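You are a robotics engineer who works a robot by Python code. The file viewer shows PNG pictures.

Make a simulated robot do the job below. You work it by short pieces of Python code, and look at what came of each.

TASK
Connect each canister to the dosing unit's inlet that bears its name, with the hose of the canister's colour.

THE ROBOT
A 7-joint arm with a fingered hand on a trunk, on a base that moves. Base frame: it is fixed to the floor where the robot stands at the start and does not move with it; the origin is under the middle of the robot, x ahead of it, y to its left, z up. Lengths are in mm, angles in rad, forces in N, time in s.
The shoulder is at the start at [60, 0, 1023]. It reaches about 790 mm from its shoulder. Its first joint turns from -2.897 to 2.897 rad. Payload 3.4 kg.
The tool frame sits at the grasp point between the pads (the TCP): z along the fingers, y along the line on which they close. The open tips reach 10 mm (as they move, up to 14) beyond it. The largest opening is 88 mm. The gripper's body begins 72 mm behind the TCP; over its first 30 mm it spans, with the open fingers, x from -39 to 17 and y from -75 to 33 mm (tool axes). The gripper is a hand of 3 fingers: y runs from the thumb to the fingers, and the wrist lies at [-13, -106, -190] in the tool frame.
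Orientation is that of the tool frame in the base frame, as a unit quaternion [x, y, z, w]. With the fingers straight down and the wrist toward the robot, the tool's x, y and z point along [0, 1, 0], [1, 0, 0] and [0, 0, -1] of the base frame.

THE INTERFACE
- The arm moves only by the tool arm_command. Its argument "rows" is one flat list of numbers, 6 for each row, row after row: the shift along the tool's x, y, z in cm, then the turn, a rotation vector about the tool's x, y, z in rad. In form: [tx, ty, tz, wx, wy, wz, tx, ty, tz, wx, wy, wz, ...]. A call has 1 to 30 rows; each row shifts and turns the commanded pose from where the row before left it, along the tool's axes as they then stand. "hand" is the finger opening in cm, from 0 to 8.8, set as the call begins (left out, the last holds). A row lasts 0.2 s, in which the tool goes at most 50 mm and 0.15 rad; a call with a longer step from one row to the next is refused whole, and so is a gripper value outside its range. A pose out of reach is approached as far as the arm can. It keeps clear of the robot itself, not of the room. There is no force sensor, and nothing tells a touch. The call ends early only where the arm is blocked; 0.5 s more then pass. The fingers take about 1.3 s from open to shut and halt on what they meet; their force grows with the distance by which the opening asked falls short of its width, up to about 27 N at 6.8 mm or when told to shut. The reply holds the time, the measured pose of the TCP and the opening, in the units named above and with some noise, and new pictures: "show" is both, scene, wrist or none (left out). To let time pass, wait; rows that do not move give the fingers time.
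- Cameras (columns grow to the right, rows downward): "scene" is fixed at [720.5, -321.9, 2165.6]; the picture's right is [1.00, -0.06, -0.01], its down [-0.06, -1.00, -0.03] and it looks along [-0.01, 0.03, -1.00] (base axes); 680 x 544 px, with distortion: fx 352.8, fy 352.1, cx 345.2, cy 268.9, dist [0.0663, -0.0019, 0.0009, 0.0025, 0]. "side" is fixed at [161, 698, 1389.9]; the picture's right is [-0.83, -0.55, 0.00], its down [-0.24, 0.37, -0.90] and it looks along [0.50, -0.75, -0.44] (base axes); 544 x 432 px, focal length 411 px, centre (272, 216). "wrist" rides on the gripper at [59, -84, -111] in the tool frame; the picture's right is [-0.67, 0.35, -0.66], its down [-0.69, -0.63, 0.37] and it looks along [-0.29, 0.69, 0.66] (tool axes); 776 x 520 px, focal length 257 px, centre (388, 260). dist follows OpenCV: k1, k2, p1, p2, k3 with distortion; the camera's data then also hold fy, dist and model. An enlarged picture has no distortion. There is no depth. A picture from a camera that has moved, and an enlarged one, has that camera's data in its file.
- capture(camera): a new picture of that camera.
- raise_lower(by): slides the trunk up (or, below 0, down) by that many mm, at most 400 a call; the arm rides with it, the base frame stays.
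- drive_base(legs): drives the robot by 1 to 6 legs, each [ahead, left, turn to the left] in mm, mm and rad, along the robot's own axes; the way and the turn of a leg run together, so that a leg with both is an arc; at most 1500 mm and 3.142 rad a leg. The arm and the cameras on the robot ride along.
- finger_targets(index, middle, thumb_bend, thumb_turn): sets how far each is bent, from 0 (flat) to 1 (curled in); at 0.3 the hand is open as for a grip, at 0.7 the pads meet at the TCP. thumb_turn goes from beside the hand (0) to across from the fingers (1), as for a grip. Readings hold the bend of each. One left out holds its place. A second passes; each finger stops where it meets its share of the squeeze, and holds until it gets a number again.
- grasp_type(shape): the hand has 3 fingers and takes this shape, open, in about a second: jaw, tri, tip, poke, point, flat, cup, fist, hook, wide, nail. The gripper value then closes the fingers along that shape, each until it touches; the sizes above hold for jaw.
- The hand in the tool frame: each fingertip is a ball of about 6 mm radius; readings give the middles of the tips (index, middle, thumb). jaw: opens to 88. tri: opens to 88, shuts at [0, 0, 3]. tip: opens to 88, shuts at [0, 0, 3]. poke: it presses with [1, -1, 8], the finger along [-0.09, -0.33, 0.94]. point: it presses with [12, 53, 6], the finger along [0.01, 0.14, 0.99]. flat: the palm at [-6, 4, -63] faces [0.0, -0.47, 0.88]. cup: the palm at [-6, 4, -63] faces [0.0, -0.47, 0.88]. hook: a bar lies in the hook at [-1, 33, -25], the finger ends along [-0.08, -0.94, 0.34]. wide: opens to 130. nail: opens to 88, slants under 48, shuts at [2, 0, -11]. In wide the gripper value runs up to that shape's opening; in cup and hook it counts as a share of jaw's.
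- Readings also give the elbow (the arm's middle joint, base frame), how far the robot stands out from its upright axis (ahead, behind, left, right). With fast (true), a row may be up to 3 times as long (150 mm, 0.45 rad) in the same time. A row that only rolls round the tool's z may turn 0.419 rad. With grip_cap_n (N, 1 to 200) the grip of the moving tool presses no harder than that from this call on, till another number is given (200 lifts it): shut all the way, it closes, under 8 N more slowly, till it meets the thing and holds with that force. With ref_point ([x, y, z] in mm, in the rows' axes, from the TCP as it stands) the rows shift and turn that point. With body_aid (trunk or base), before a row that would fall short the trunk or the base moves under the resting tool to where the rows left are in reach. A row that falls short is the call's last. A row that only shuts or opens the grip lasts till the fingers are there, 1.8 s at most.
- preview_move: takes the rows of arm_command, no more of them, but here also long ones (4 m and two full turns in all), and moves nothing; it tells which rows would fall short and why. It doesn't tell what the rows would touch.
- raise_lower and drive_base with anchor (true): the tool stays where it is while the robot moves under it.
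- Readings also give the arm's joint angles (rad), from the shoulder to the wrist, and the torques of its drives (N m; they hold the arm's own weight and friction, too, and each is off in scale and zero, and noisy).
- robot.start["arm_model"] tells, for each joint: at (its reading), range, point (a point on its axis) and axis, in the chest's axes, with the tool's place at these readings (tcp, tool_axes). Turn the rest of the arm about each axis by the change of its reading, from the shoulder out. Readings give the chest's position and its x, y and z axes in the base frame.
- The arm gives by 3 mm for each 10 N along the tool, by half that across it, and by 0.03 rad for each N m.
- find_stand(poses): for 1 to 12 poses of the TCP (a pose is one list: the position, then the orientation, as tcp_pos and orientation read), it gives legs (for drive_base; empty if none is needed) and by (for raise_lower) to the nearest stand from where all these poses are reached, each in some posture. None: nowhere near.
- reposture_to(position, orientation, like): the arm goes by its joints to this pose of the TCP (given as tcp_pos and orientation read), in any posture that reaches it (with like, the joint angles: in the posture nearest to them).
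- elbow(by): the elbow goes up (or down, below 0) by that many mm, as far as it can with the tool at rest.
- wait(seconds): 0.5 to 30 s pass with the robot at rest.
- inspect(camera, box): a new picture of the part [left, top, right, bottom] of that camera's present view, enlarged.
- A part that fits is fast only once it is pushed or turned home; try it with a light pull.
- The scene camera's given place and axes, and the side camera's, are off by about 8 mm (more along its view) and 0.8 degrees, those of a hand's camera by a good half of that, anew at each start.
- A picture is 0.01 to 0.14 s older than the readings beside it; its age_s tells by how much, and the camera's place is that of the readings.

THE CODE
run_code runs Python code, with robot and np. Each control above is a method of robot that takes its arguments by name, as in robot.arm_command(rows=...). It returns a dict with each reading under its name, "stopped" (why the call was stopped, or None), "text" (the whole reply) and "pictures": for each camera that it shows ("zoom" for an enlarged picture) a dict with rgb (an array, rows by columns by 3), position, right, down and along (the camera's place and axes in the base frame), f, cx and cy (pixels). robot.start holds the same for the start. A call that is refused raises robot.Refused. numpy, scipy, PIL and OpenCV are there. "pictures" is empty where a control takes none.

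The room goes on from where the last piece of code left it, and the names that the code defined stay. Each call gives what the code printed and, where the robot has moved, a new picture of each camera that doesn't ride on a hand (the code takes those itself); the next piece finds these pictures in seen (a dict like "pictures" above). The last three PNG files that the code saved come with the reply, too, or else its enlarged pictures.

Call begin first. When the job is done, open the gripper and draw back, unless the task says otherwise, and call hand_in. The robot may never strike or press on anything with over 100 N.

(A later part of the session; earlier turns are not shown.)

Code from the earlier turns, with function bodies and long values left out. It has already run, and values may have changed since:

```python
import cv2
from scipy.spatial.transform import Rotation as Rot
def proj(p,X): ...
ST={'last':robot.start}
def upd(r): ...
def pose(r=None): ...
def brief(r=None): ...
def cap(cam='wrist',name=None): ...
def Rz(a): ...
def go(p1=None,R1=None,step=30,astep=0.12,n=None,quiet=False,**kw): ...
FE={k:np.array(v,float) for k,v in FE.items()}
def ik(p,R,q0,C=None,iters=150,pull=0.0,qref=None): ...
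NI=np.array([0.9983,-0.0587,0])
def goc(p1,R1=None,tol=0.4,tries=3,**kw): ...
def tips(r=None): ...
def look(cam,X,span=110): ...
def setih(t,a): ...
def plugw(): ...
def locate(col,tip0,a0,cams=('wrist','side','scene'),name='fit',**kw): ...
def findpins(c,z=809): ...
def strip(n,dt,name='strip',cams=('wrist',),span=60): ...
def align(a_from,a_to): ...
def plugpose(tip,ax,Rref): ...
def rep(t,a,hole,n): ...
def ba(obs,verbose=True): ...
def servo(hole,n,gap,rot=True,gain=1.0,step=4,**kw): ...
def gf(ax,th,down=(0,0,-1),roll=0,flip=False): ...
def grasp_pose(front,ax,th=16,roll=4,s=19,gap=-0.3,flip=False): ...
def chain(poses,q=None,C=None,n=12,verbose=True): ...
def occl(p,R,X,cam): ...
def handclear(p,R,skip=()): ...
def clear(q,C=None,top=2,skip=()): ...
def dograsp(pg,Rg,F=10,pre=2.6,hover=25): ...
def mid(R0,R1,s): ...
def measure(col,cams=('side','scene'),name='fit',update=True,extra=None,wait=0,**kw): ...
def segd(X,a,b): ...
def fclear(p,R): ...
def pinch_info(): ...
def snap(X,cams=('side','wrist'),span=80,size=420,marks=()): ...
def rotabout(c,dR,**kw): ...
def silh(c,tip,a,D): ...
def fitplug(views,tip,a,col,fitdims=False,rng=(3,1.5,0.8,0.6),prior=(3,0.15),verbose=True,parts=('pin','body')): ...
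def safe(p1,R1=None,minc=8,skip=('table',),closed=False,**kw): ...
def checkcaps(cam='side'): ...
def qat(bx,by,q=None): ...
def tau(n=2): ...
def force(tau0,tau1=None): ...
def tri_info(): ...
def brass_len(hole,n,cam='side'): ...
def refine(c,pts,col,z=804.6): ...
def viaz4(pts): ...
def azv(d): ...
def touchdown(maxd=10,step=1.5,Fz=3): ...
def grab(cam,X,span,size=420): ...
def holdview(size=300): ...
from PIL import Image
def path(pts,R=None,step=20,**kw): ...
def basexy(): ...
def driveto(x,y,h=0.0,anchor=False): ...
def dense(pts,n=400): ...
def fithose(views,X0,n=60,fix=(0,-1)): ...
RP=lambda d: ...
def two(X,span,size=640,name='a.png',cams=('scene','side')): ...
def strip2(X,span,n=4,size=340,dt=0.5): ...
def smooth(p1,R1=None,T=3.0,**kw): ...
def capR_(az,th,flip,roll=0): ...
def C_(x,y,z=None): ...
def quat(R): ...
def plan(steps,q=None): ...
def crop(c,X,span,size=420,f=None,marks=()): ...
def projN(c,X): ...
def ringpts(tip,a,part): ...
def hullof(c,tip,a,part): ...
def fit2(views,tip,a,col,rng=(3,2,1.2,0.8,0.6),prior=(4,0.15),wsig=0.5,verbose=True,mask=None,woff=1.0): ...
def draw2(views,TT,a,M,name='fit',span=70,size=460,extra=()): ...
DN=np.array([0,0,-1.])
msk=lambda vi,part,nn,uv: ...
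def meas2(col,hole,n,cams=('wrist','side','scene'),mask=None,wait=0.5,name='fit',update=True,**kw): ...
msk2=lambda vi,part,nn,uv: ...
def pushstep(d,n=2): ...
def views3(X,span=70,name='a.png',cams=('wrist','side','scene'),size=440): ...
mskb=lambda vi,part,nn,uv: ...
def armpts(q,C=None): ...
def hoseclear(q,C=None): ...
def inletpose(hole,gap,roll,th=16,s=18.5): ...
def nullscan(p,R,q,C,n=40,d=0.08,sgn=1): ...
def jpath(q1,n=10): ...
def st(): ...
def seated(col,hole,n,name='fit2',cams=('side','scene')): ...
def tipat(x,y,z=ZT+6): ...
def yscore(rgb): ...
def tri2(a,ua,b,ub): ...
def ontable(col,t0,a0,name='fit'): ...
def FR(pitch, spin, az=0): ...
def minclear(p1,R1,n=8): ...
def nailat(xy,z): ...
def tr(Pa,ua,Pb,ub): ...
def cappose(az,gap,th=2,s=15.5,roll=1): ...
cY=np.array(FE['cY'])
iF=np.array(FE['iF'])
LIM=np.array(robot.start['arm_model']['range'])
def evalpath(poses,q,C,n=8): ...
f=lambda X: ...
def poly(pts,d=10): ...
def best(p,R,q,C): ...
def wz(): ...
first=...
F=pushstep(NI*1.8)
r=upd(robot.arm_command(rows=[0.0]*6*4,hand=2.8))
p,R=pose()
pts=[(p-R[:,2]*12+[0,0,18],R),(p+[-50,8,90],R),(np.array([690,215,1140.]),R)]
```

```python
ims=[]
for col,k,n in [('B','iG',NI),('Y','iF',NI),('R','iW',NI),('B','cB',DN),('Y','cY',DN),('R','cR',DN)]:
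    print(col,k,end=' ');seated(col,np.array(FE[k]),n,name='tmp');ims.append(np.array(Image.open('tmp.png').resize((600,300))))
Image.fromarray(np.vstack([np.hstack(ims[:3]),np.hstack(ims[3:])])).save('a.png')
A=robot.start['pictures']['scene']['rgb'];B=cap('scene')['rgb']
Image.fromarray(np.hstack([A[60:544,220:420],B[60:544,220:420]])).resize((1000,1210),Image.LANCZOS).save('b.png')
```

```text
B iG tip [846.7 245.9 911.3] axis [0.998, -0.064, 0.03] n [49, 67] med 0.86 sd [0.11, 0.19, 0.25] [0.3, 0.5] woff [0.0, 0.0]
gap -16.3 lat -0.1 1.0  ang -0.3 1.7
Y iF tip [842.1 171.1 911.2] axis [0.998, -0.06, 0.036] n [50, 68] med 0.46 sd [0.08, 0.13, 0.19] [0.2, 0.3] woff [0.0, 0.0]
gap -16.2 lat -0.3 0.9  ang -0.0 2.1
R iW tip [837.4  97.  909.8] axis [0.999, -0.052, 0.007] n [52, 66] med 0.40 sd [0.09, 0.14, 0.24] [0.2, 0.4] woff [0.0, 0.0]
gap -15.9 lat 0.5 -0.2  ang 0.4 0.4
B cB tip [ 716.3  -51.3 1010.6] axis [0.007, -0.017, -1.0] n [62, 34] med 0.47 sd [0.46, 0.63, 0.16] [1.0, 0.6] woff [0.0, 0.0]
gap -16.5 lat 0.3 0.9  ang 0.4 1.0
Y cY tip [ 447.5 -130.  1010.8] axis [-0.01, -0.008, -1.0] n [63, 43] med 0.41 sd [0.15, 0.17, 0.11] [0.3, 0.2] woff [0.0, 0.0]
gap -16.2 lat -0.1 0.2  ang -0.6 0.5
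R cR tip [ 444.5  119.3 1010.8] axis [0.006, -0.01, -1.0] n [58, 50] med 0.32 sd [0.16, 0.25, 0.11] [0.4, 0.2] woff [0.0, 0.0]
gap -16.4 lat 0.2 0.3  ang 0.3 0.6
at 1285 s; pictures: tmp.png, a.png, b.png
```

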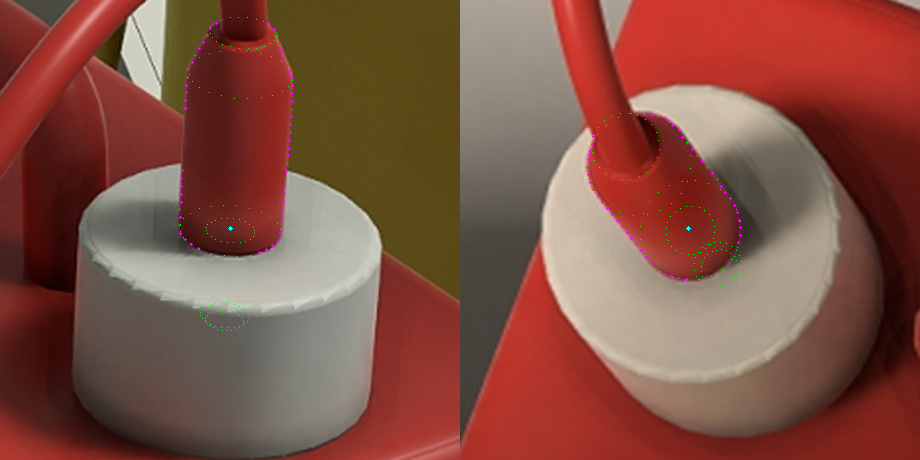

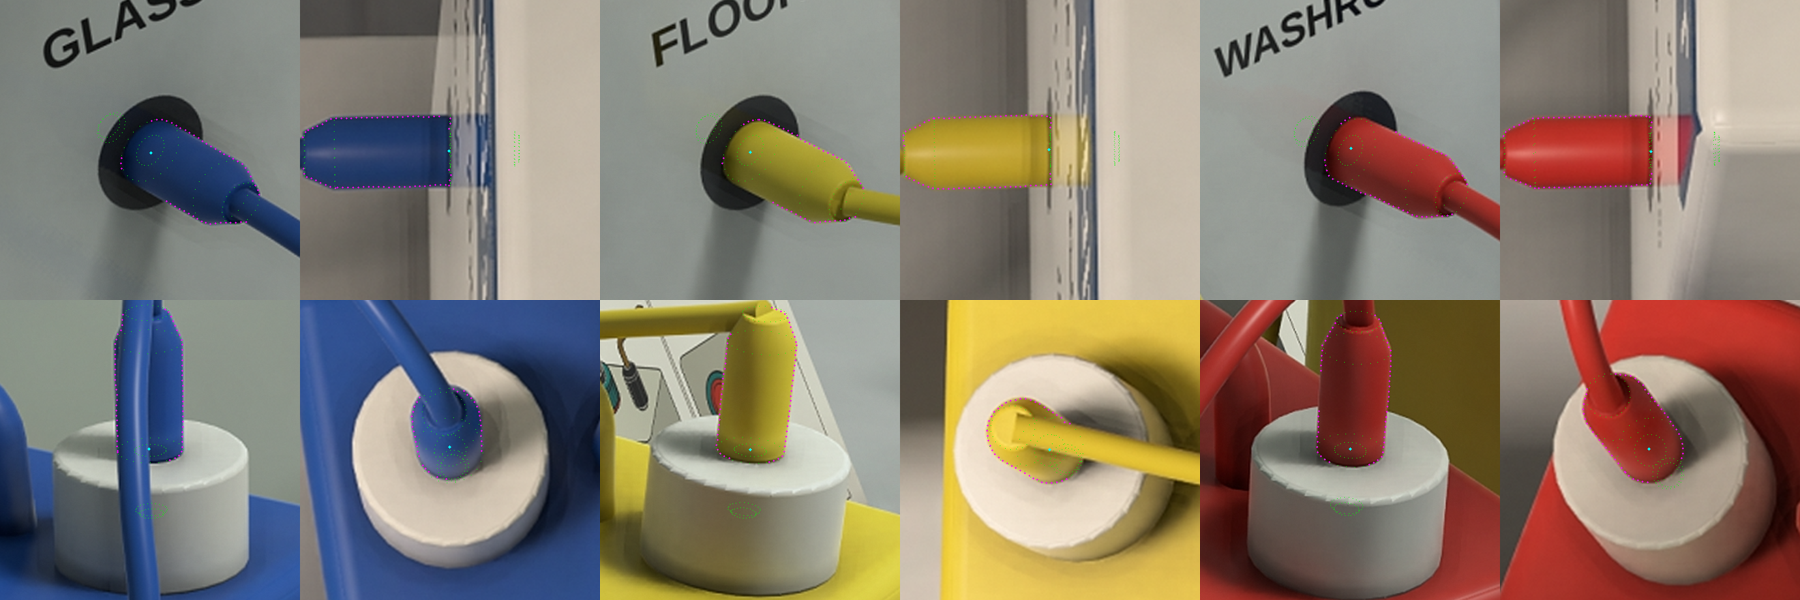

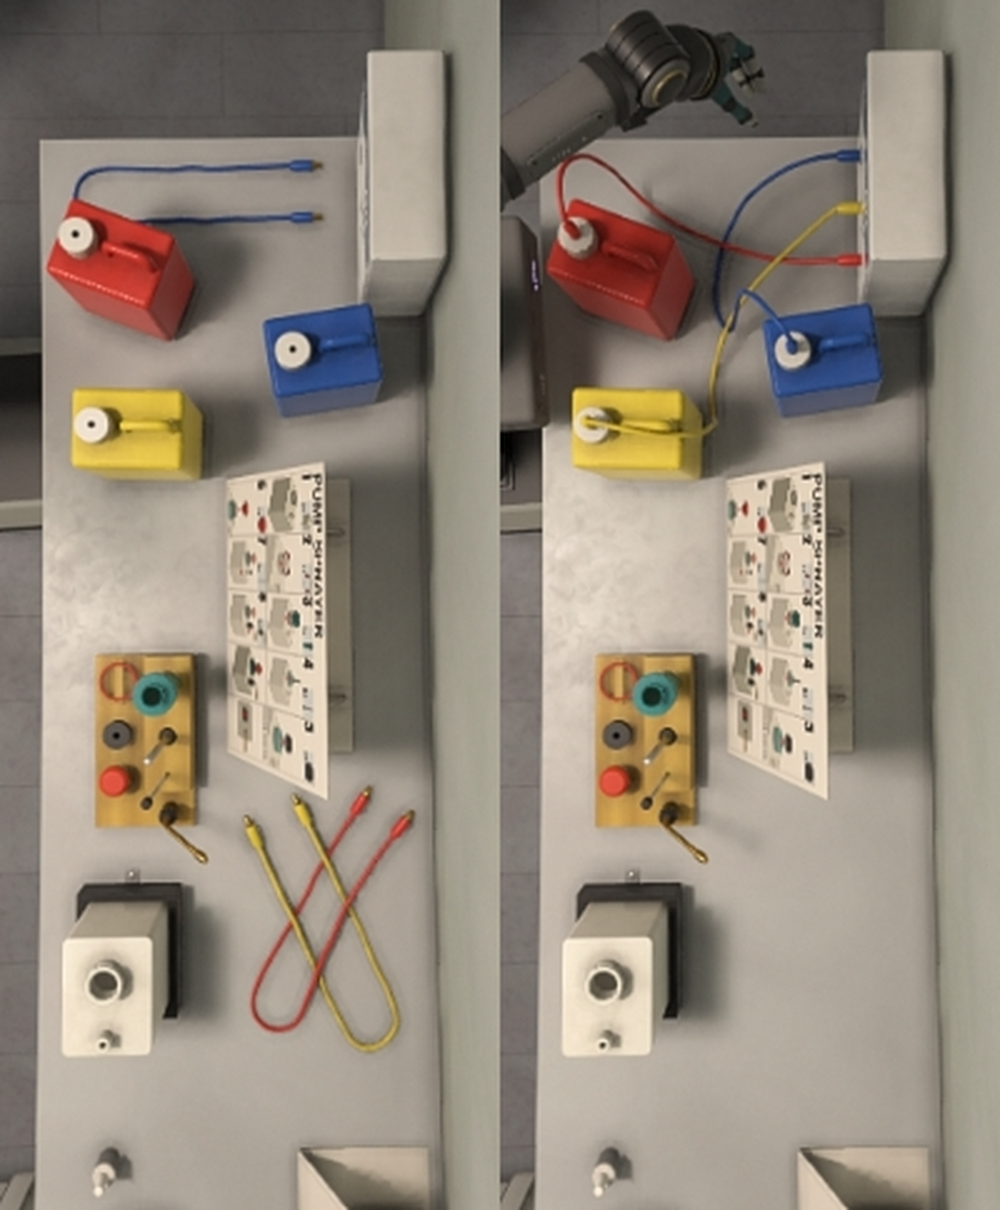

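```python
fT=np.array([-0.09,-0.33,0.94]);fT/=np.linalg.norm(fT)
def pokeR(az,el,roll=0):
    d=azv(az)*np.cos(np.radians(el))+np.array([0,0,np.sin(np.radians(el))])
    u=np.array([0,0,1.])-d*d[2];u/=np.linalg.norm(u);u=Rot.from_rotvec(d*np.radians(roll)).apply(u)
    xt=np.array([1.,0,0])-fT*fT[0];xt/=np.linalg.norm(xt)
    return np.c_[d,u,np.cross(d,u)]@np.c_[fT,xt,np.cross(fT,xt)].T,d
RK,dK=pokeR(100,-15)
def pk(X,ext=14): return np.array(X)+dK*ext-RK@np.array([1,-1,2.])
print(RK,pk((472,-134,1044)))
for b in [(-40,-400),(0,-480),(40,-560),(-60,-300)]:
    C=C_(b[0],b[1],1113)
    for q0_ in ([-0.3,0.8,0.7,1.9,1.0,-1.6,0.9],[0.5,0.5,0.3,2.0,1.5,1.2,-1.5],[0.5,0.5,0.3,2.0,-1.5,-1.2,1.5]):
        q,ok=ik(pk((472,-134,1044)),RK,np.array(q0_),C)
        print(b,ok,q.round(2).tolist(),'marg %.2f'%min((q-LIM[:,0]).min(),(LIM[:,1]-q).min()),clear(q,C,skip=('yel','capY','yelH'),top=1))
```

```text
[[-0.   1.   0.2]
 [ 0.2 -0.2  1. ]
 [ 1.   0.1 -0.2]] [ 470.3 -123.  1039.8]
(-40, -400) True [0.15, 0.62, 0.51, 2.15, -0.53, -0.96, 1.39] marg 0.42 [(93, 'card2', 'h(-12, 42, -35)')]
(-40, -400) True [0.21, 0.64, 0.58, 2.15, 2.61, 0.94, -1.79] marg 0.26 [(93, 'card2', 'h(-12, 42, -35)')]
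(-40, -400) True [0.21, 0.64, 0.57, 2.15, -0.53, -0.94, 1.35] marg 0.42 [(93, 'card2', 'h(-12, 42, -35)')]
(0, -480) True [-0.06, 0.64, 0.57, 2.15, -0.21, -0.98, 1.19] marg 0.42 [(93, 'card2', 'h(-12, 42, -35)')]
(0, -480) False [0.17, 0.77, 0.83, 2.15, 2.84, 0.95, -2.16] marg 0.02 [(106, 'card2', 'h(-12, 42, -35)')]
(0, -480) True [0.01, 0.67, 0.65, 2.15, -0.21, -0.97, 1.13] marg 0.42 [(93, 'card2', 'h(-12, 42, -35)')]
(40, -560) True [-0.28, 0.72, 0.63, 2.04, 0.07, -1.01, 0.99] marg 0.52 [(93, 'card2', 'h(-12, 42, -35)')]
(40, -560) False [0.26, 1.45, 1.32, 2.06, 2.84, 1.02, -2.98] marg 0.02 [(90, 'tall', 'fore')]
(40, -560) True [-0.21, 0.76, 0.71, 2.04, 0.06, -1.02, 0.93] marg 0.52 [(93, 'card2', 'h(-12, 42, -35)')]
(-60, -300) True [0.36, 0.6, 0.4, 2.14, -0.89, -1.01, 1.62] marg 0.43 [(93, 'card2', 'h(-12, 42, -35)')]
(-60, -300) True [0.42, 0.61, 0.46, 2.14, 2.24, 0.99, -1.55] marg 0.43 [(93, 'card2', 'h(-12, 42, -35)')]
(-60, -300) True [0.41, 0.61, 0.45, 2.14, -0.9, -0.99, 1.6] marg 0.43 [(93, 'card2', 'h(-12, 42, -35)')]
at 1285 s; pictures: none, as the robot has not moved
```

```python
R=pose()[1]
pts=[((660,120,1210),Rz(85)@RP(10)),((620,-60,1220),Rz(70)@RP(15))]
plan(pts)
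path(pts,step=30)
driveto(-45,-360)
upd(robot.grasp_type(shape='poke'));print(ST['last']['fingertips'],ST['last']['bend'])
X0=np.array([472,-134,1044.])
ph=pk(X0)-dK*75+[0,0,15]
for q0_ in ([0.3,0.6,0.45,2.14,-0.7,-1.0,1.5],[0.35,0.61,0.5,2.14,2.4,0.97,-1.65]):
    q,ok=ik(ph,RK,np.array(q0_));print(ok,q.round(2).tolist());jpath(q,6)
```

```text
[0.78, 0.51, 1.13, 1.28, 0.32, 1.35, -1.29] fail 0 minj6 0.83 maxstep 0.08 worst (146, 'unit', 'h(-10, 32, -15)', 0.08) end [(161, 'red', 'upper'), (170, 'yel', 'upper')]
[1.43, 0.38, 1.17, 1.44, 0.56, 1.5, -1.54] fail 0 minj6 1.35 maxstep 0.07 worst (161, 'red', 'upper', 0.08) end [(161, 'red', 'upper'), (170, 'yel', 'upper')]
t 1288.2 p [ 621.6  -57.5 1218.4] w 30.7 stop None q [1.47, 0.43, 1.26, 1.44, 0.5, 1.47, -1.5] elb [279.6, -118.1, 1345.6]
   err [ 1.6  2.5 -1.6]
[-228.2, -353.2, 0.0] -> [ -47.9 -364.9    0. ] None
t 1291.0 p [ 395.  -415.2 1218. ] w 30.7 stop None q [1.47, 0.43, 1.26, 1.44, 0.5, 1.47, -1.5] elb [56.1, -478.5, 1343.1]
[[1.4, 4.0, 3.6], [-7.9, -3.4, -37.5], [11.1, 2.2, -31.7]] [0.69, 0.91, 1.0, 0.9]
True [0.41, 0.49, 0.44, 2.14, -0.94, -0.97, 1.73]
0.0 [ 396. -414. 1217.] [(232, 'tall', 'h(0, -32, -15)')] 470
0.2 [ 446. -427. 1138.] [(152, 'tall', 'h(0, -32, -15)')] 421
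0.3 [ 493. -434. 1079.] [(92, 'tall', 'h(-10, 32, -15)')] 404
0.5 [ 538. -419. 1049.] [(71, 'tall', 'h(0, -32, -15)')] 384
0.7 [ 564. -367. 1045.] [(68, 'card2', 'h(-10, 32, -15)')] 336
0.8 [ 550. -282. 1056.] [(72, 'card2', 'h(-10, 32, -15)')] 273
1.0 [ 483. -194. 1074.] [(63, 'capY', 'h(0, -32, -15)')] 249
True [0.47, 0.5, 0.49, 2.14, 2.19, 0.95, -1.43]
0.0 [ 396. -414. 1217.] [(232, 'tall', 'h(0, -32, -15)')] 470
0.2 [ 413. -344. 1209.] [(227, 'tall', 'h(0, -32, -15)')] 412
0.3 [ 429. -288. 1204.] [(225, 'tall', 'h(-13, -52, -119)')] 366
0.5 [ 446. -246. 1194.] [(180, 'tall', 'wrist')] 324
0.7 [ 464. -217. 1170.] [(148, 'tall', 'wrist')] 285
0.8 [ 478. -200. 1130.] [(106, 'yelH', 'h(0, -32, -15)')] 255
1.0 [ 483. -194. 1074.] [(63, 'capY', 'h(0, -32, -15)')] 249
at 1293 s; pictures: scene, side
```

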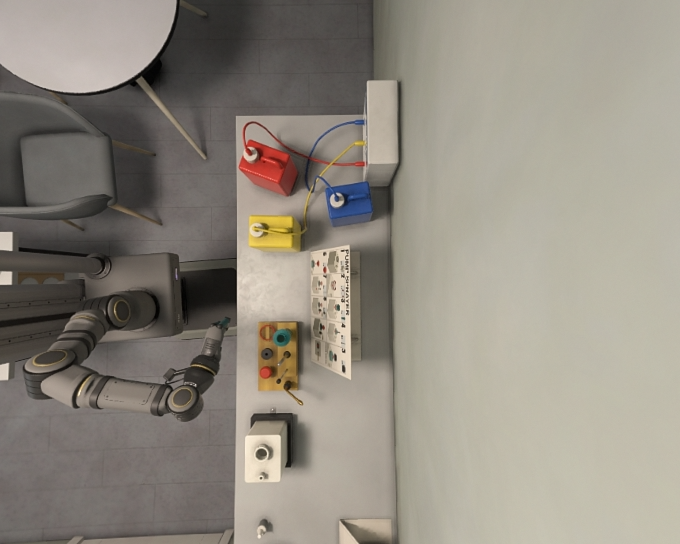

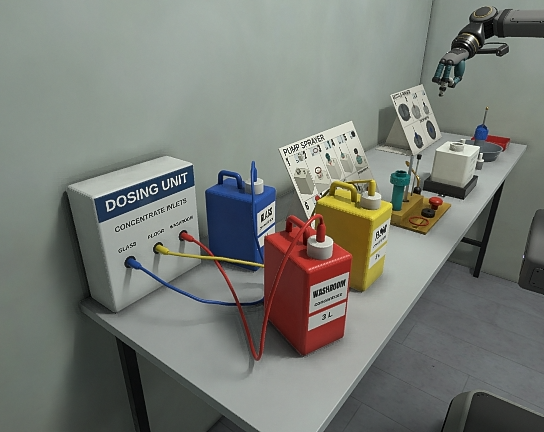

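```python
def pk(X,ext=14): return np.array(X)+dK*ext-RK@np.array([1.4,4.0,3.6])
ph=pk(X0)-dK*75+[0,0,15]
q,ok=ik(ph,RK,np.array([0.47,0.5,0.49,2.14,2.19,0.95,-1.43]))
r=upd(robot.reposture_to(position=[float(x) for x in ph],orientation=[float(x) for x in quat(RK)],like=[float(x) for x in q]));brief()
goc(pk(X0)-dK*42,RK,step=10)
print([x.round(1).tolist() for x in tips()])
Image.fromarray(np.hstack([grab(c,np.array([475,-150,1050]),130,520) for c in ('scene','side','wrist')])).save('a.png')
```

```text
t 1294.9 p [ 477.6 -194.7 1073.4] w 0.1 stop None q [0.48, 0.5, 0.5, 2.16, 2.2, 0.96, -1.44] elb [155.4, -419.7, 1328.8]
t 1298.0 p [ 472.5 -163.2 1050.8] w 0.1 stop None q [0.4, 0.57, 0.51, 2.17, 2.33, 0.96, -1.58] elb [170.6, -411.9, 1316.9]
   err [0.3 0.5 0.6] [-0.01, -0.16, -0.2] [(25, 'capY', 'h(0, -32, -15)'), (34, 'yelH', 'h(-10, 32, -15)')]
[[472.8, -159.4, 1051.7], [463.4, -202.6, 1049.4], [464.5, -195.0, 1061.3]]
at 1298 s; pictures: scene, side, a.png
```

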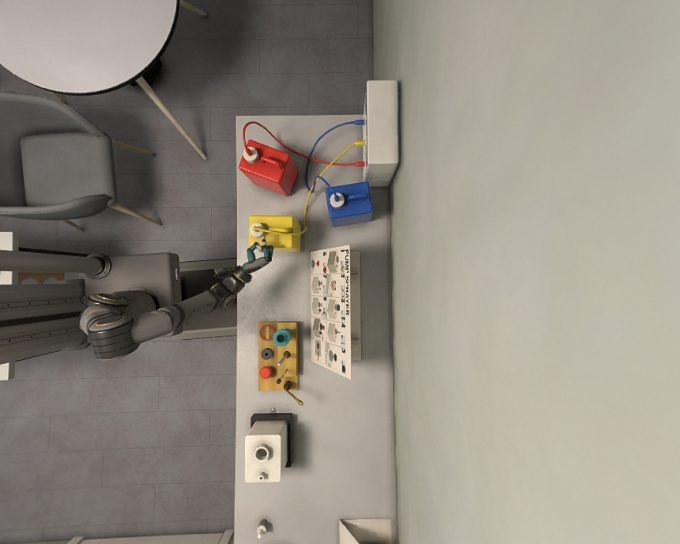

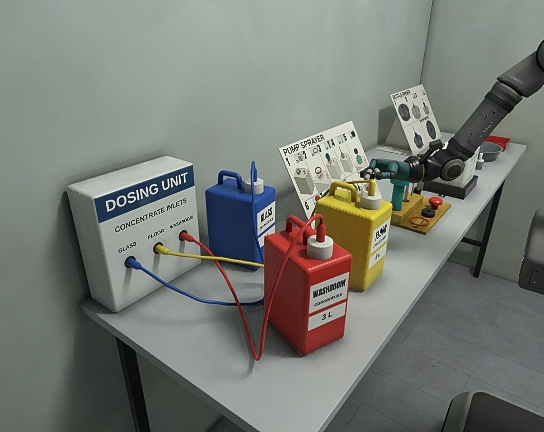

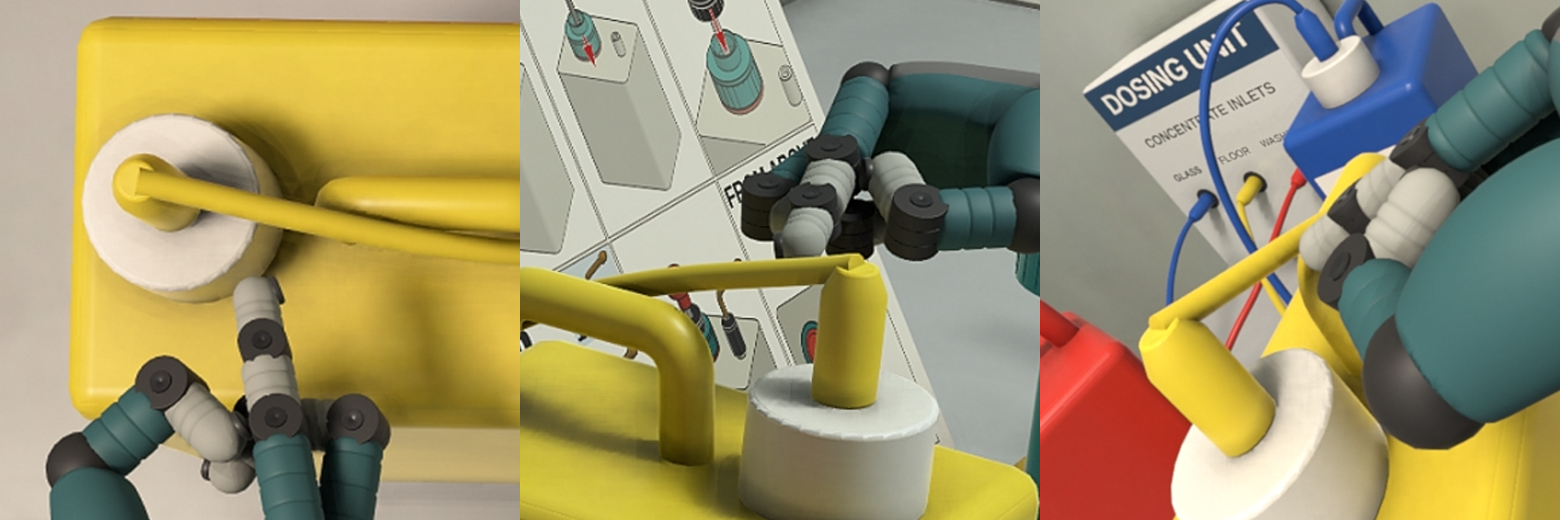

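```python
go(pk(X0)-dK*85+[0,0,10],RK,step=15)
upd(robot.grasp_type(shape='tip'))
r=upd(robot.finger_targets(thumb_bend=0.08));print(r['fingertips'],r['bend'])
r=upd(robot.finger_targets(index=0.69));print(r['fingertips'],r['bend'])
print([x.round(1).tolist() for x in tips()])
Image.fromarray(np.hstack([grab(c,np.array([465,-185,1050]),200,520) for c in ('scene','side')])).save('a.png')
```

```text
t 1299.2 p [ 478.1 -203.8 1071.2] w 0.1 stop None q [0.48, 0.5, 0.48, 2.15, 2.15, 0.96, -1.4] elb [154.8, -419.5, 1326.2]
   err [-1.3  0.8 -0.2] [0.01, 0.35, 0.45]
[[-0.2, 48.3, 1.8], [-7.7, -2.7, -39.6], [-1.0, -60.6, -3.3]] [0.31, 0.93, 0.17, 0.97]
[[5.4, 11.0, 4.4], [-7.7, -2.7, -39.6], [-0.2, -61.3, -4.1]] [0.64, 0.93, 0.12, 0.97]
[[491.0, -201.4, 1075.8], [470.9, -244.4, 1069.3], [418.4, -199.7, 1068.0]]
at 1302 s; pictures: scene, side, a.png
```

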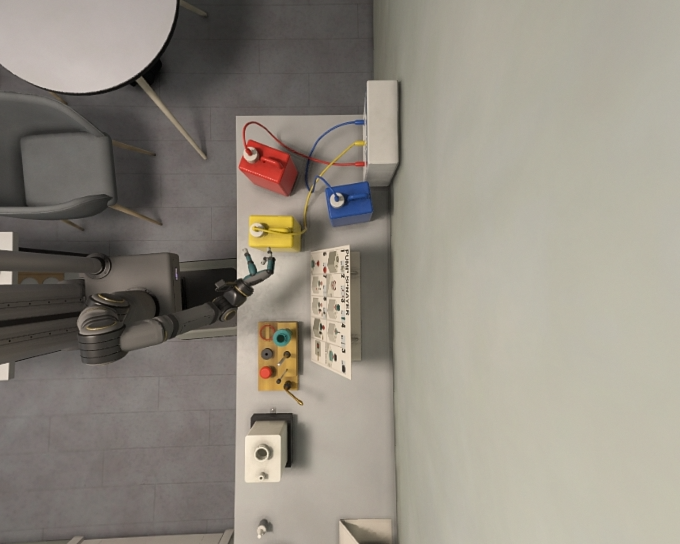

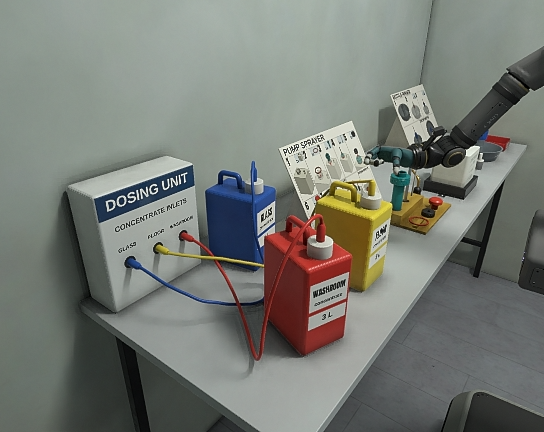

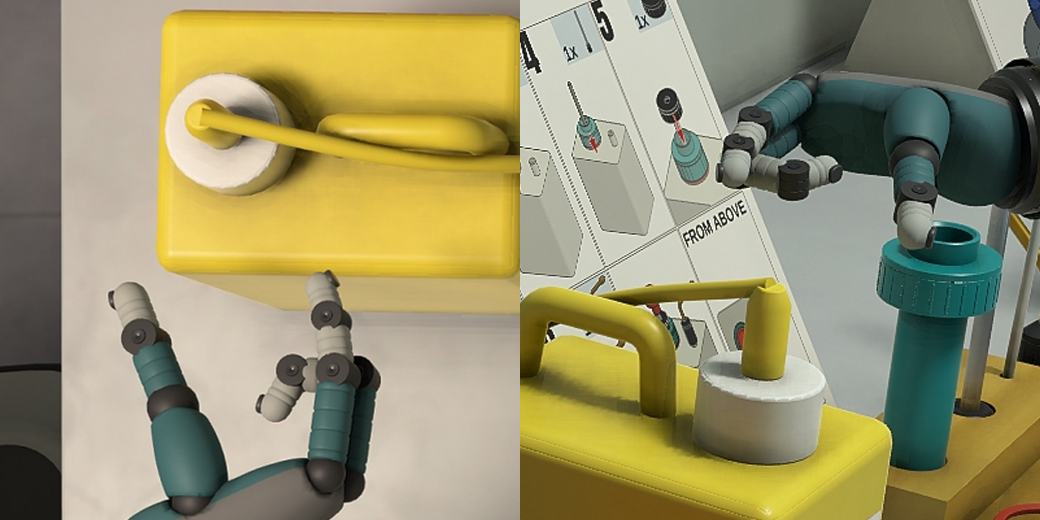

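```python
it=np.array(ST['last']['fingertips'][0]);p,R=pose()
d=np.array([-13.7,-32,0.]);d[2]=((-7.7-it[0])-R[:2,0]@d[:2])/R[2,0];kn=it+R.T@d;print(kn)
RK,dK=pokeR(105,-22,8)
def pk(X,ext=11): return np.array(X)+dK*ext-RK@it
X0=np.array([472,-135,1047.5])
pp=pk(X0)
for n,v in [('idx',it),('kn',kn),('th',np.array([-0.2,-61,-4])),('mid',np.array([-7.7,-2.7,-39.6]))]:
    w=pp+RK@v;print(n,w.round(1),'r from cap %.1f'%np.linalg.norm(w[:2]-cY[:2]))
plan([(pp-dK*60,RK),(pp,RK),(pp+[-12,0,42],RK)])
```

```text
[ -7.7   1.9 -27.6]
idx [ 469.4 -125.1 1043.4] r from cap 22.2
kn [ 456.3 -158.4 1041.3] r from cap 29.9
th [ 396.7 -126.7 1042.6] r from cap 51.1
mid [ 450.6 -169.2 1045.2] r from cap 39.5
[0.43, 0.42, 0.49, 2.14, 2.07, 0.76, -1.31] fail 0 minj6 0.76 maxstep 0.02 worst (50, 'yel', 'h(-10, 32, -15)', 1.0) end [(50, 'yel', 'h(-10, 32, -15)'), (51, 'capY', 'h(0, -32, -15)')]
[0.3, 0.48, 0.52, 2.18, 2.34, 0.74, -1.54] fail 0 minj6 0.74 maxstep 0.02 worst (1, 'yelH', 'h(10, 32, -15)', 1.0) end [(1, 'yelH', 'h(10, 32, -15)'), (10, 'capY', 'h(0, -32, -15)')]
[0.35, 0.3, 0.57, 2.23, 2.29, 0.7, -1.38] fail 0 minj6 0.70 maxstep 0.02 worst (2, 'yelH', 'h(-10, 32, -15)', 0.08) end [(26, 'yelH', 'h(-10, 32, -15)'), (41, 'capY', 'h(-10, 32, -15)')]
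at 1302 s; pictures: none, as the robot has not moved
```

```python
go(pp-dK*60,RK,step=10,quiet=True)
goc(pp-dK*28,RK,step=8,tries=2)
a_=np.hstack([grab(c,np.array([470,-145,1050]),110,460) for c in ('scene','side')])
tau0=tau(1)
go(pp,RK,step=4);print(force(tau0,tau(1)).round(1),[x.round(1).tolist() for x in tips()])
b_=np.hstack([grab(c,np.array([470,-145,1050]),110,460) for c in ('scene','side')])
Image.fromarray(np.vstack([a_,b_])).save('a.png')
```

```text
t 1305.8 p [ 464.6 -154.6 1051.2] w 55.1 stop None q [0.36, 0.44, 0.5, 2.16, 2.21, 0.75, -1.42] elb [149.3, -396.9, 1334.9]
   err [0.2 0.2 0.8] [0.29, -0.19, 0.11] [(25, 'capY', 'h(0, -32, -15)'), (26, 'yelH', 'h(-10, 32, -15)')]
t 1308.3 p [ 456.8 -131.1 1039.7] w 54.6 stop None q [0.3, 0.47, 0.51, 2.18, 2.33, 0.74, -1.51] elb [153.0, -388.1, 1332.7]
   err [-0.9 -1.4 -0.2] [-0.15, 0.31, 0.16]
[-0.2  2.  -2. ] [[462.8, -127.5, 1043.0], [450.0, -170.5, 1045.2], [394.1, -129.1, 1042.1]]
at 1309 s; pictures: scene, side, a.png
```

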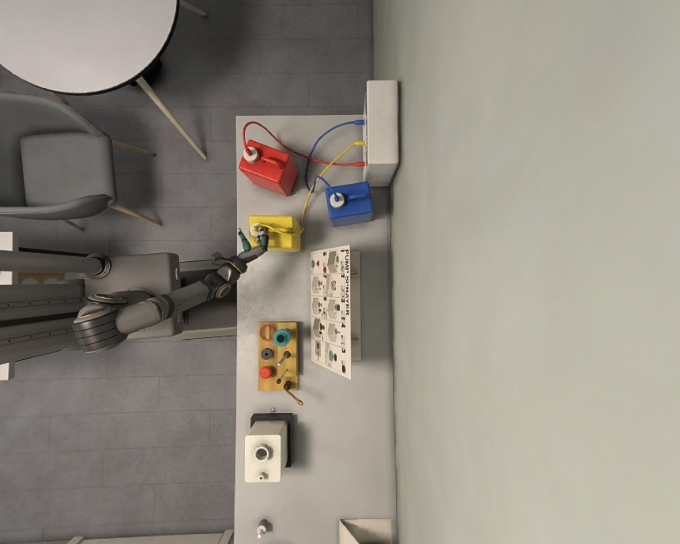

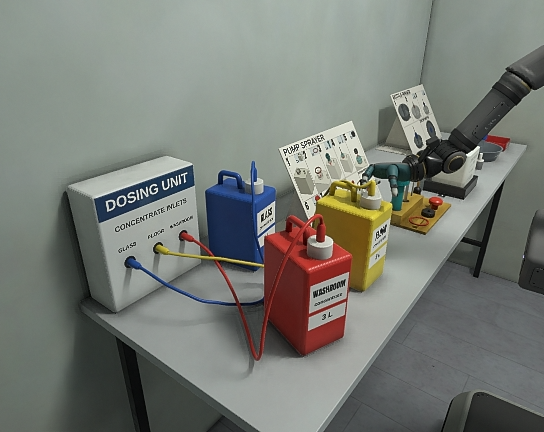

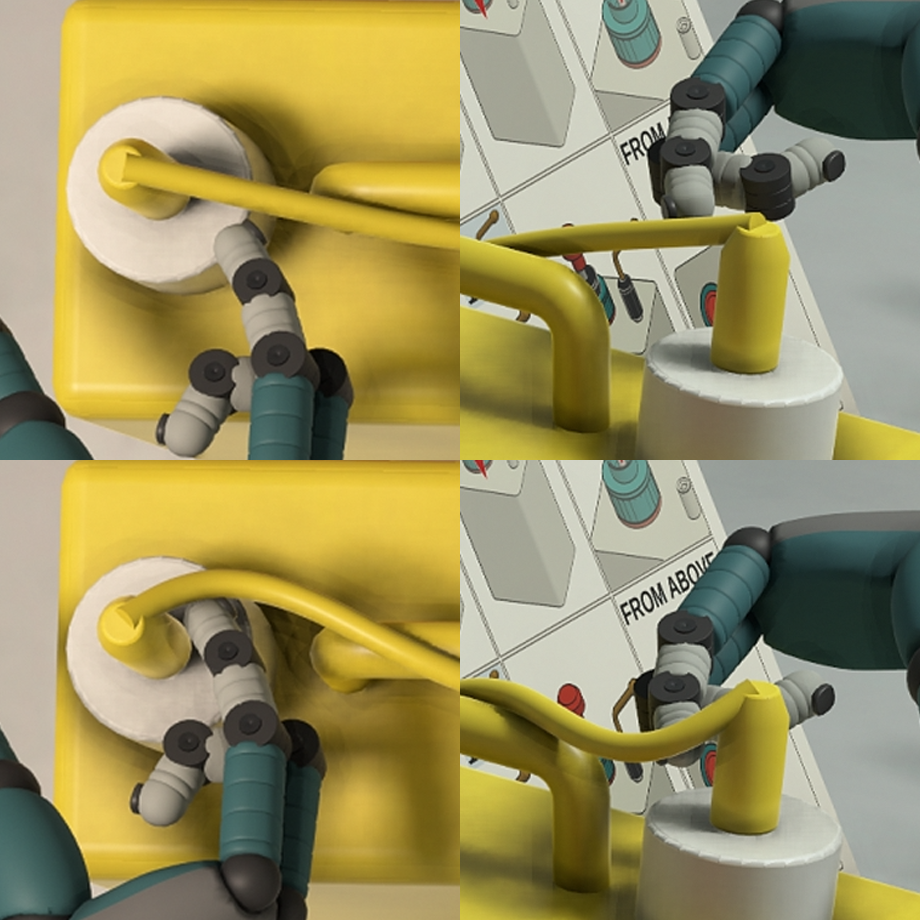

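```python
go(pp-dK*26,RK,step=5)
upd(robot.wait(seconds=1.0))
it=np.array(ST['last']['fingertips'][0]);print(it,[x.round(1).tolist() for x in tips()])
S=look('scene',np.array([470,-140,1050.]),span=100);D=look('side',np.array([470,-140,1050.]),span=100)
out=[]
for c in (S,D):
    im=c['rgb'].copy()
    for x,y in [(460,-132),(470,-134),(480,-136)]:
        for z in (1050,1055,1060):
            u=proj(c,np.array([x,y,z]));cv2.circle(im,(int(round(u[0])),int(round(u[1]))),2,(255,0,255) if z==1055 else (0,255,255),-1)
    u=proj(c,tips()[0]);cv2.circle(im,(int(round(u[0])),int(round(u[1]))),3,(255,0,0),-1)
    out.append(cv2.resize(im,(680,544)))
Image.fromarray(np.hstack(out)).save('a.png')
```

```text
t 1310.4 p [ 463.6 -151.6 1050. ] w 55.2 stop None q [0.35, 0.43, 0.5, 2.17, 2.24, 0.74, -1.44] elb [144.9, -393.4, 1336.8]
   err [-0.3  1.4  0.3] [-0.29, -0.0, -0.37]
[4.5 5.4 2.8] [[469.4, -148.1, 1053.1], [456.3, -190.9, 1055.5], [400.7, -149.1, 1051.5]]
at 1311 s; pictures: scene, side, a.png
```

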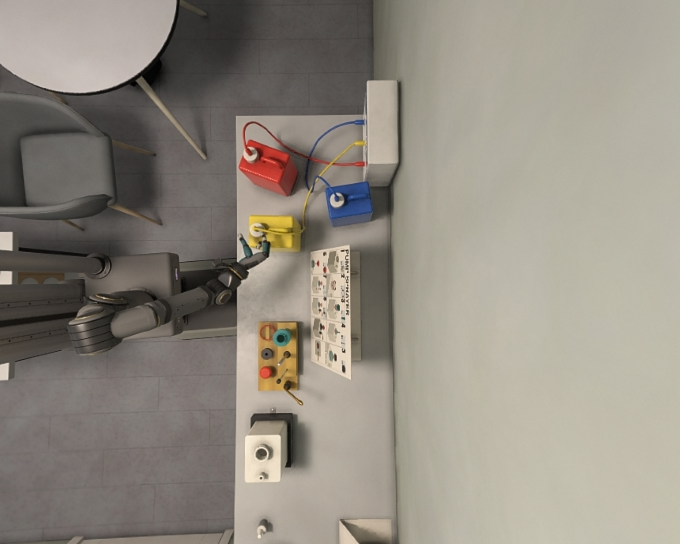

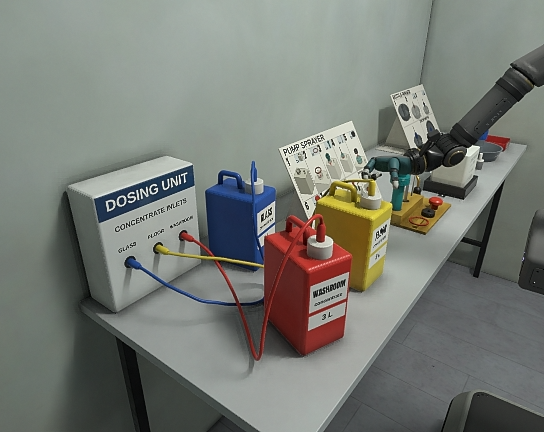

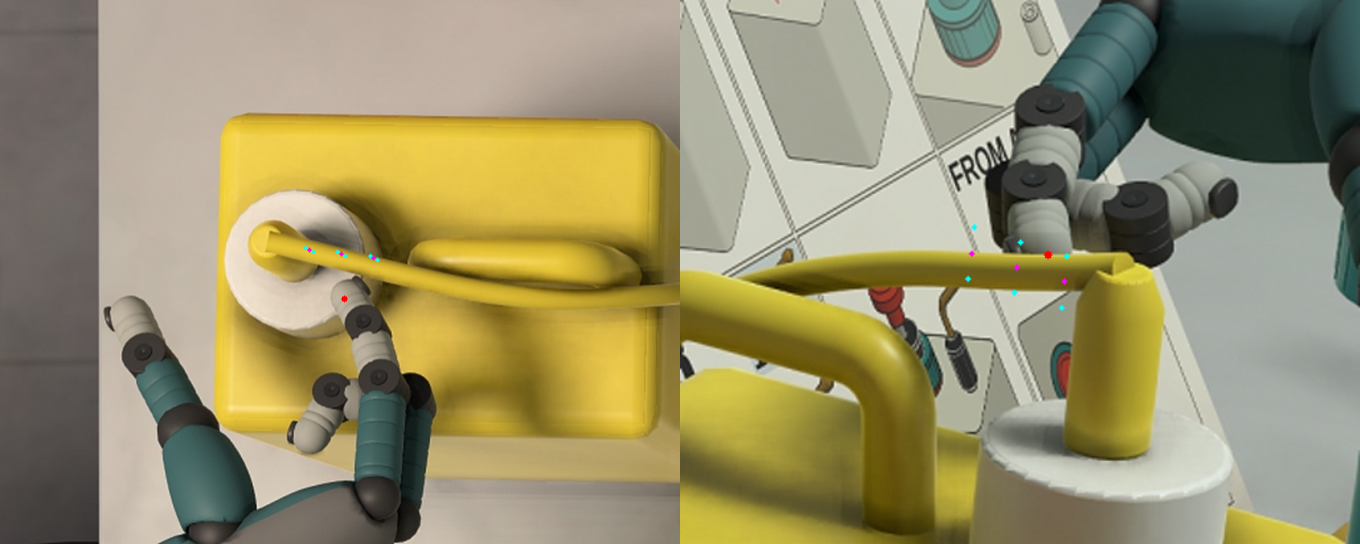

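```python
tp=lambda X:np.array(X,float)-RK@it
goc(tp((473,-152,1037.5)),RK,step=5,tries=1)
tau0=tau(1)
go(tp((468,-123,1036.5)),RK,step=4);print(force(tau0,tau(1)).round(1),[x.round(1).tolist() for x in tips()])
Image.fromarray(np.hstack([grab(c,np.array([470,-140,1050]),110,560) for c in ('scene','side')])).save('a.png')
```

```text
t 1313.1 p [ 465.  -156.  1032.9] w 55.2 stop None q [0.34, 0.5, 0.48, 2.15, 2.23, 0.78, -1.48] elb [158.6, -399.6, 1328.5]
   err [-2.1 -0.6 -1.4] [-0.0, -0.2, 0.3] [(11, 'capY', 'h(0, -32, -15)'), (20, 'yel', 'h(-10, 32, -15)')]
t 1315.6 p [ 463.4 -125.7 1034. ] w 55.4 stop None q [0.27, 0.51, 0.5, 2.14, 2.34, 0.74, -1.53] elb [162.4, -388.2, 1326.7]
   err [1.3 0.7 0.7] [0.2, 0.19, 0.29]
[-0.4  0.7  0.4] [[470.6, -121.2, 1036.5], [456.4, -164.9, 1038.8], [400.3, -123.7, 1035.7]]
at 1316 s; pictures: scene, side, a.png
```

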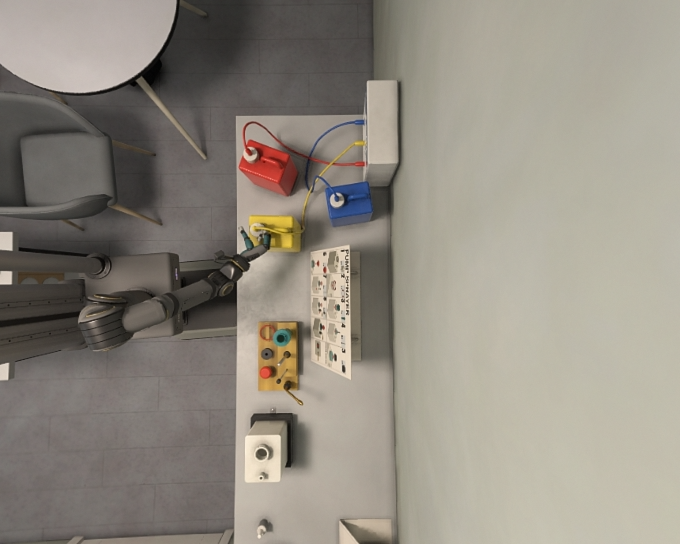

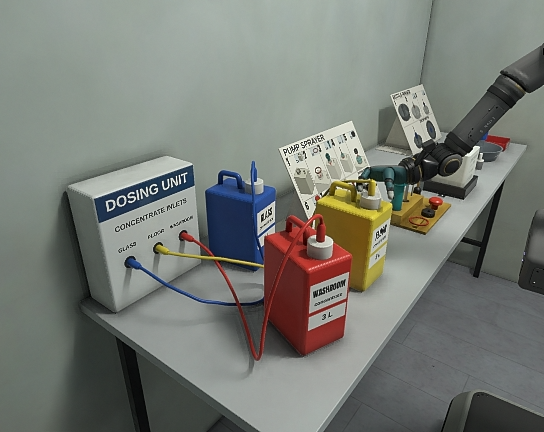

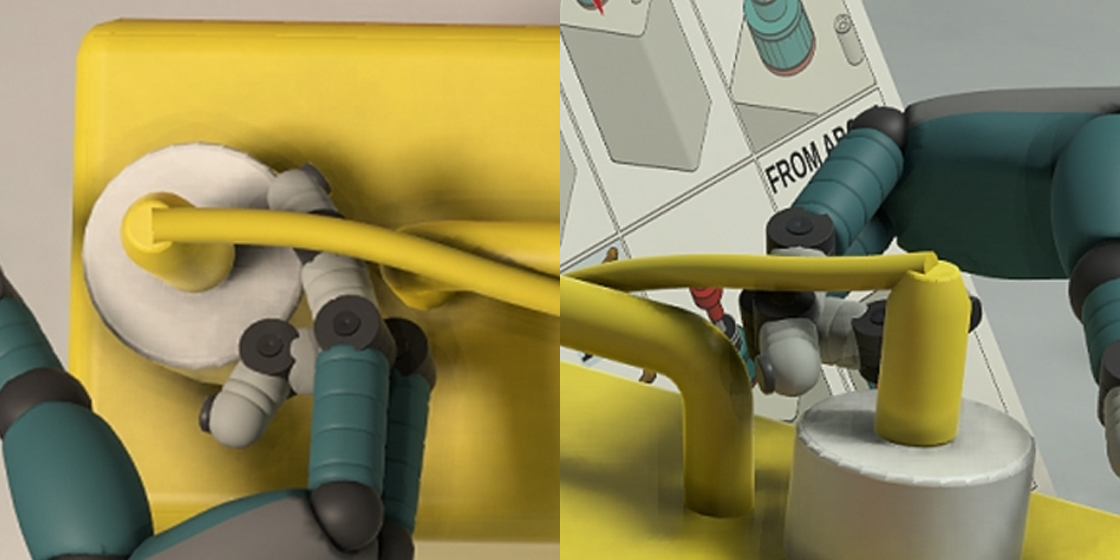

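```python
R2,d2=pokeR(103,-10,4)
def tp2(X,s): 
    R=mid(RK,R2,s);return (np.array(X,float)-R@it,R)
tau0=tau(1)
path([tp2((469,-120,1050),0.3),tp2((467,-118,1064),0.7),tp2((463,-117,1075),1)],step=4)
print(force(tau0,tau(1)).round(1),[x.round(1).tolist() for x in tips()])
Image.fromarray(np.hstack([grab(c,np.array([470,-135,1065]),150,560) for c in ('scene','side')])).save('a.png')
```

```text
t 1319.2 p [ 457.9 -120.1 1071.4] w 55.4 stop None q [0.3, 0.5, 0.53, 2.19, 2.41, 0.92, -1.47] elb [163.4, -391.6, 1326.6]
   err [ 0.8 -0.6  0.4]
[ 0.1 -0.8  1.1] [[464.4, -117.4, 1076.3], [450.1, -159.6, 1068.1], [395.0, -117.0, 1072.6]]
at 1320 s; pictures: scene, side, a.png
```

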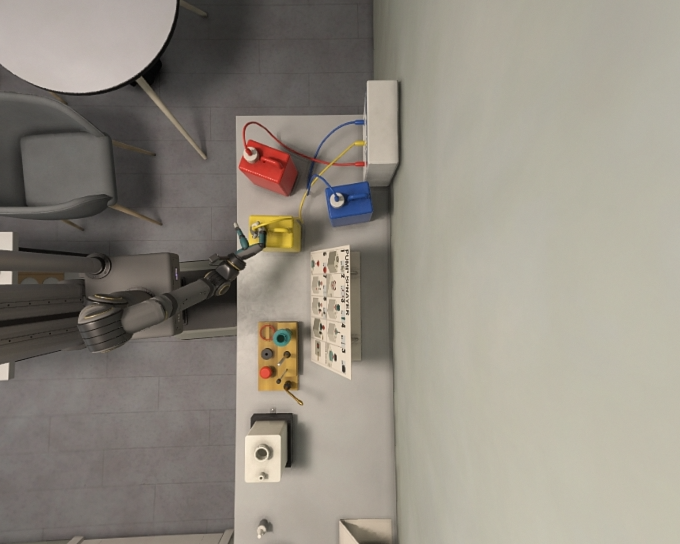

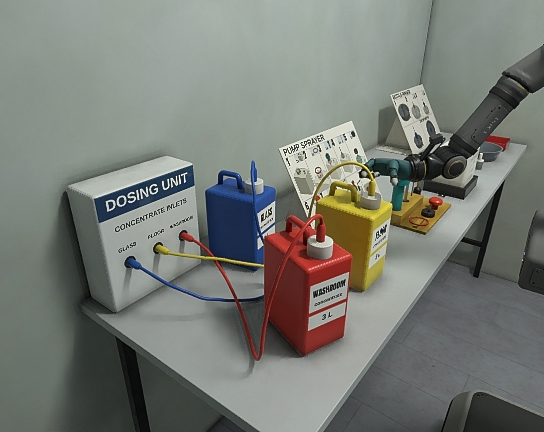

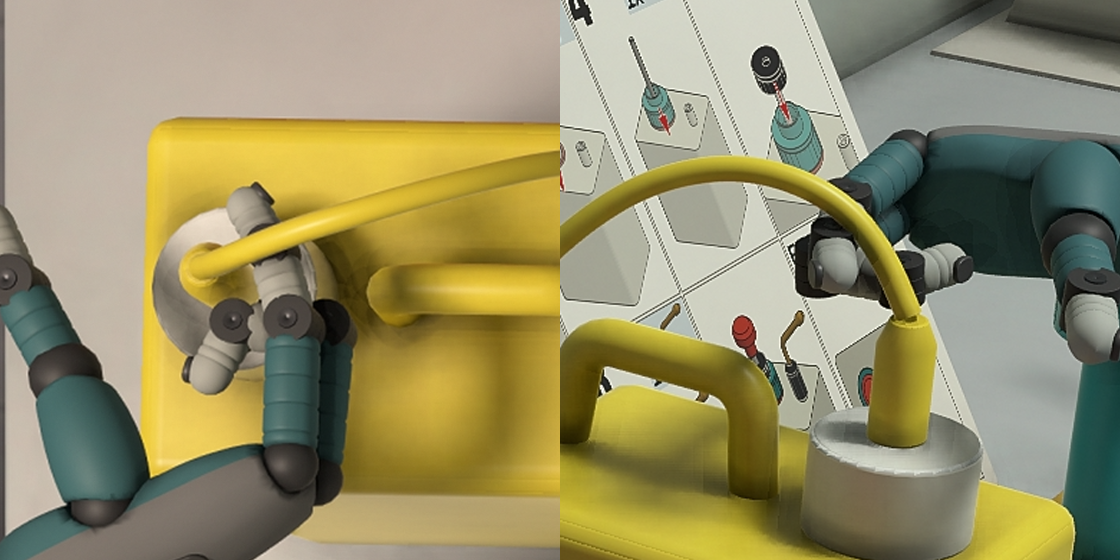

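```python
path([tp2((458,-117,1079),1),tp2((454,-117,1081),1)],step=3)
upd(robot.wait(seconds=1.5))
print(force(tau0,tau(1)).round(1),[x.round(1).tolist() for x in tips()])
Image.fromarray(np.hstack([grab(c,np.array([470,-135,1075]),150,560) for c in ('scene','side')])).save('a.png')
```

```text
t 1321.2 p [ 447.3 -118.6 1078.1] w 55.7 stop None q [0.3, 0.46, 0.55, 2.22, 2.41, 0.92, -1.45] elb [151.0, -388.2, 1334.6]
   err [-0.8  0.9  1.1]
[-0.4 -1.   0.7] [[455.6, -116.8, 1082.6], [439.8, -158.2, 1074.7], [384.4, -116.2, 1079.7]]
at 1323 s; pictures: scene, side, a.png
```

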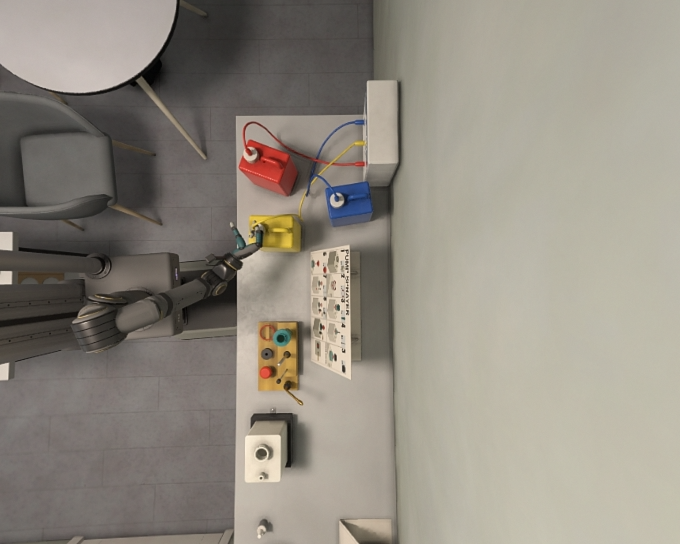

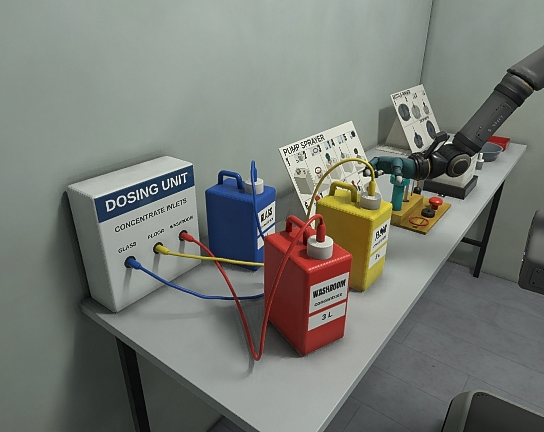

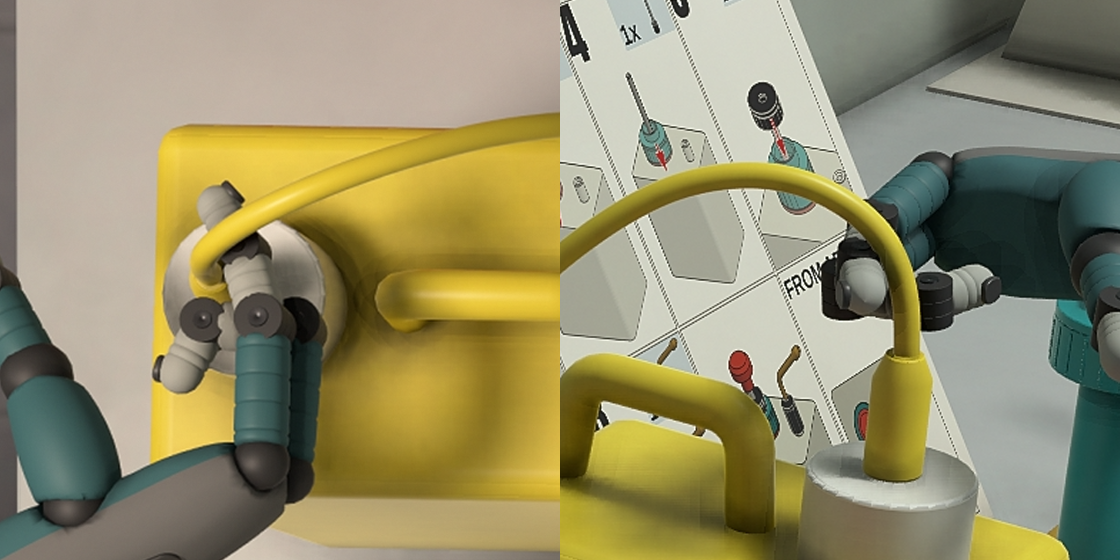

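```python
path([tp2((462,-118,1074),1),tp2((468,-120,1060),1)],step=3)
upd(robot.wait(seconds=1.5))
Image.fromarray(np.hstack([grab(c,np.array([470,-135,1075]),150,560) for c in ('scene','side')])).save('a.png')
```

```text
t 1325.7 p [ 462.4 -122.9 1053.4] w 55.7 stop None q [0.29, 0.57, 0.51, 2.15, 2.38, 0.94, -1.49] elb [176.3, -394.7, 1315.3]
   err [ 0.3 -0.4 -2.6]
at 1327 s; pictures: scene, side, a.png
```

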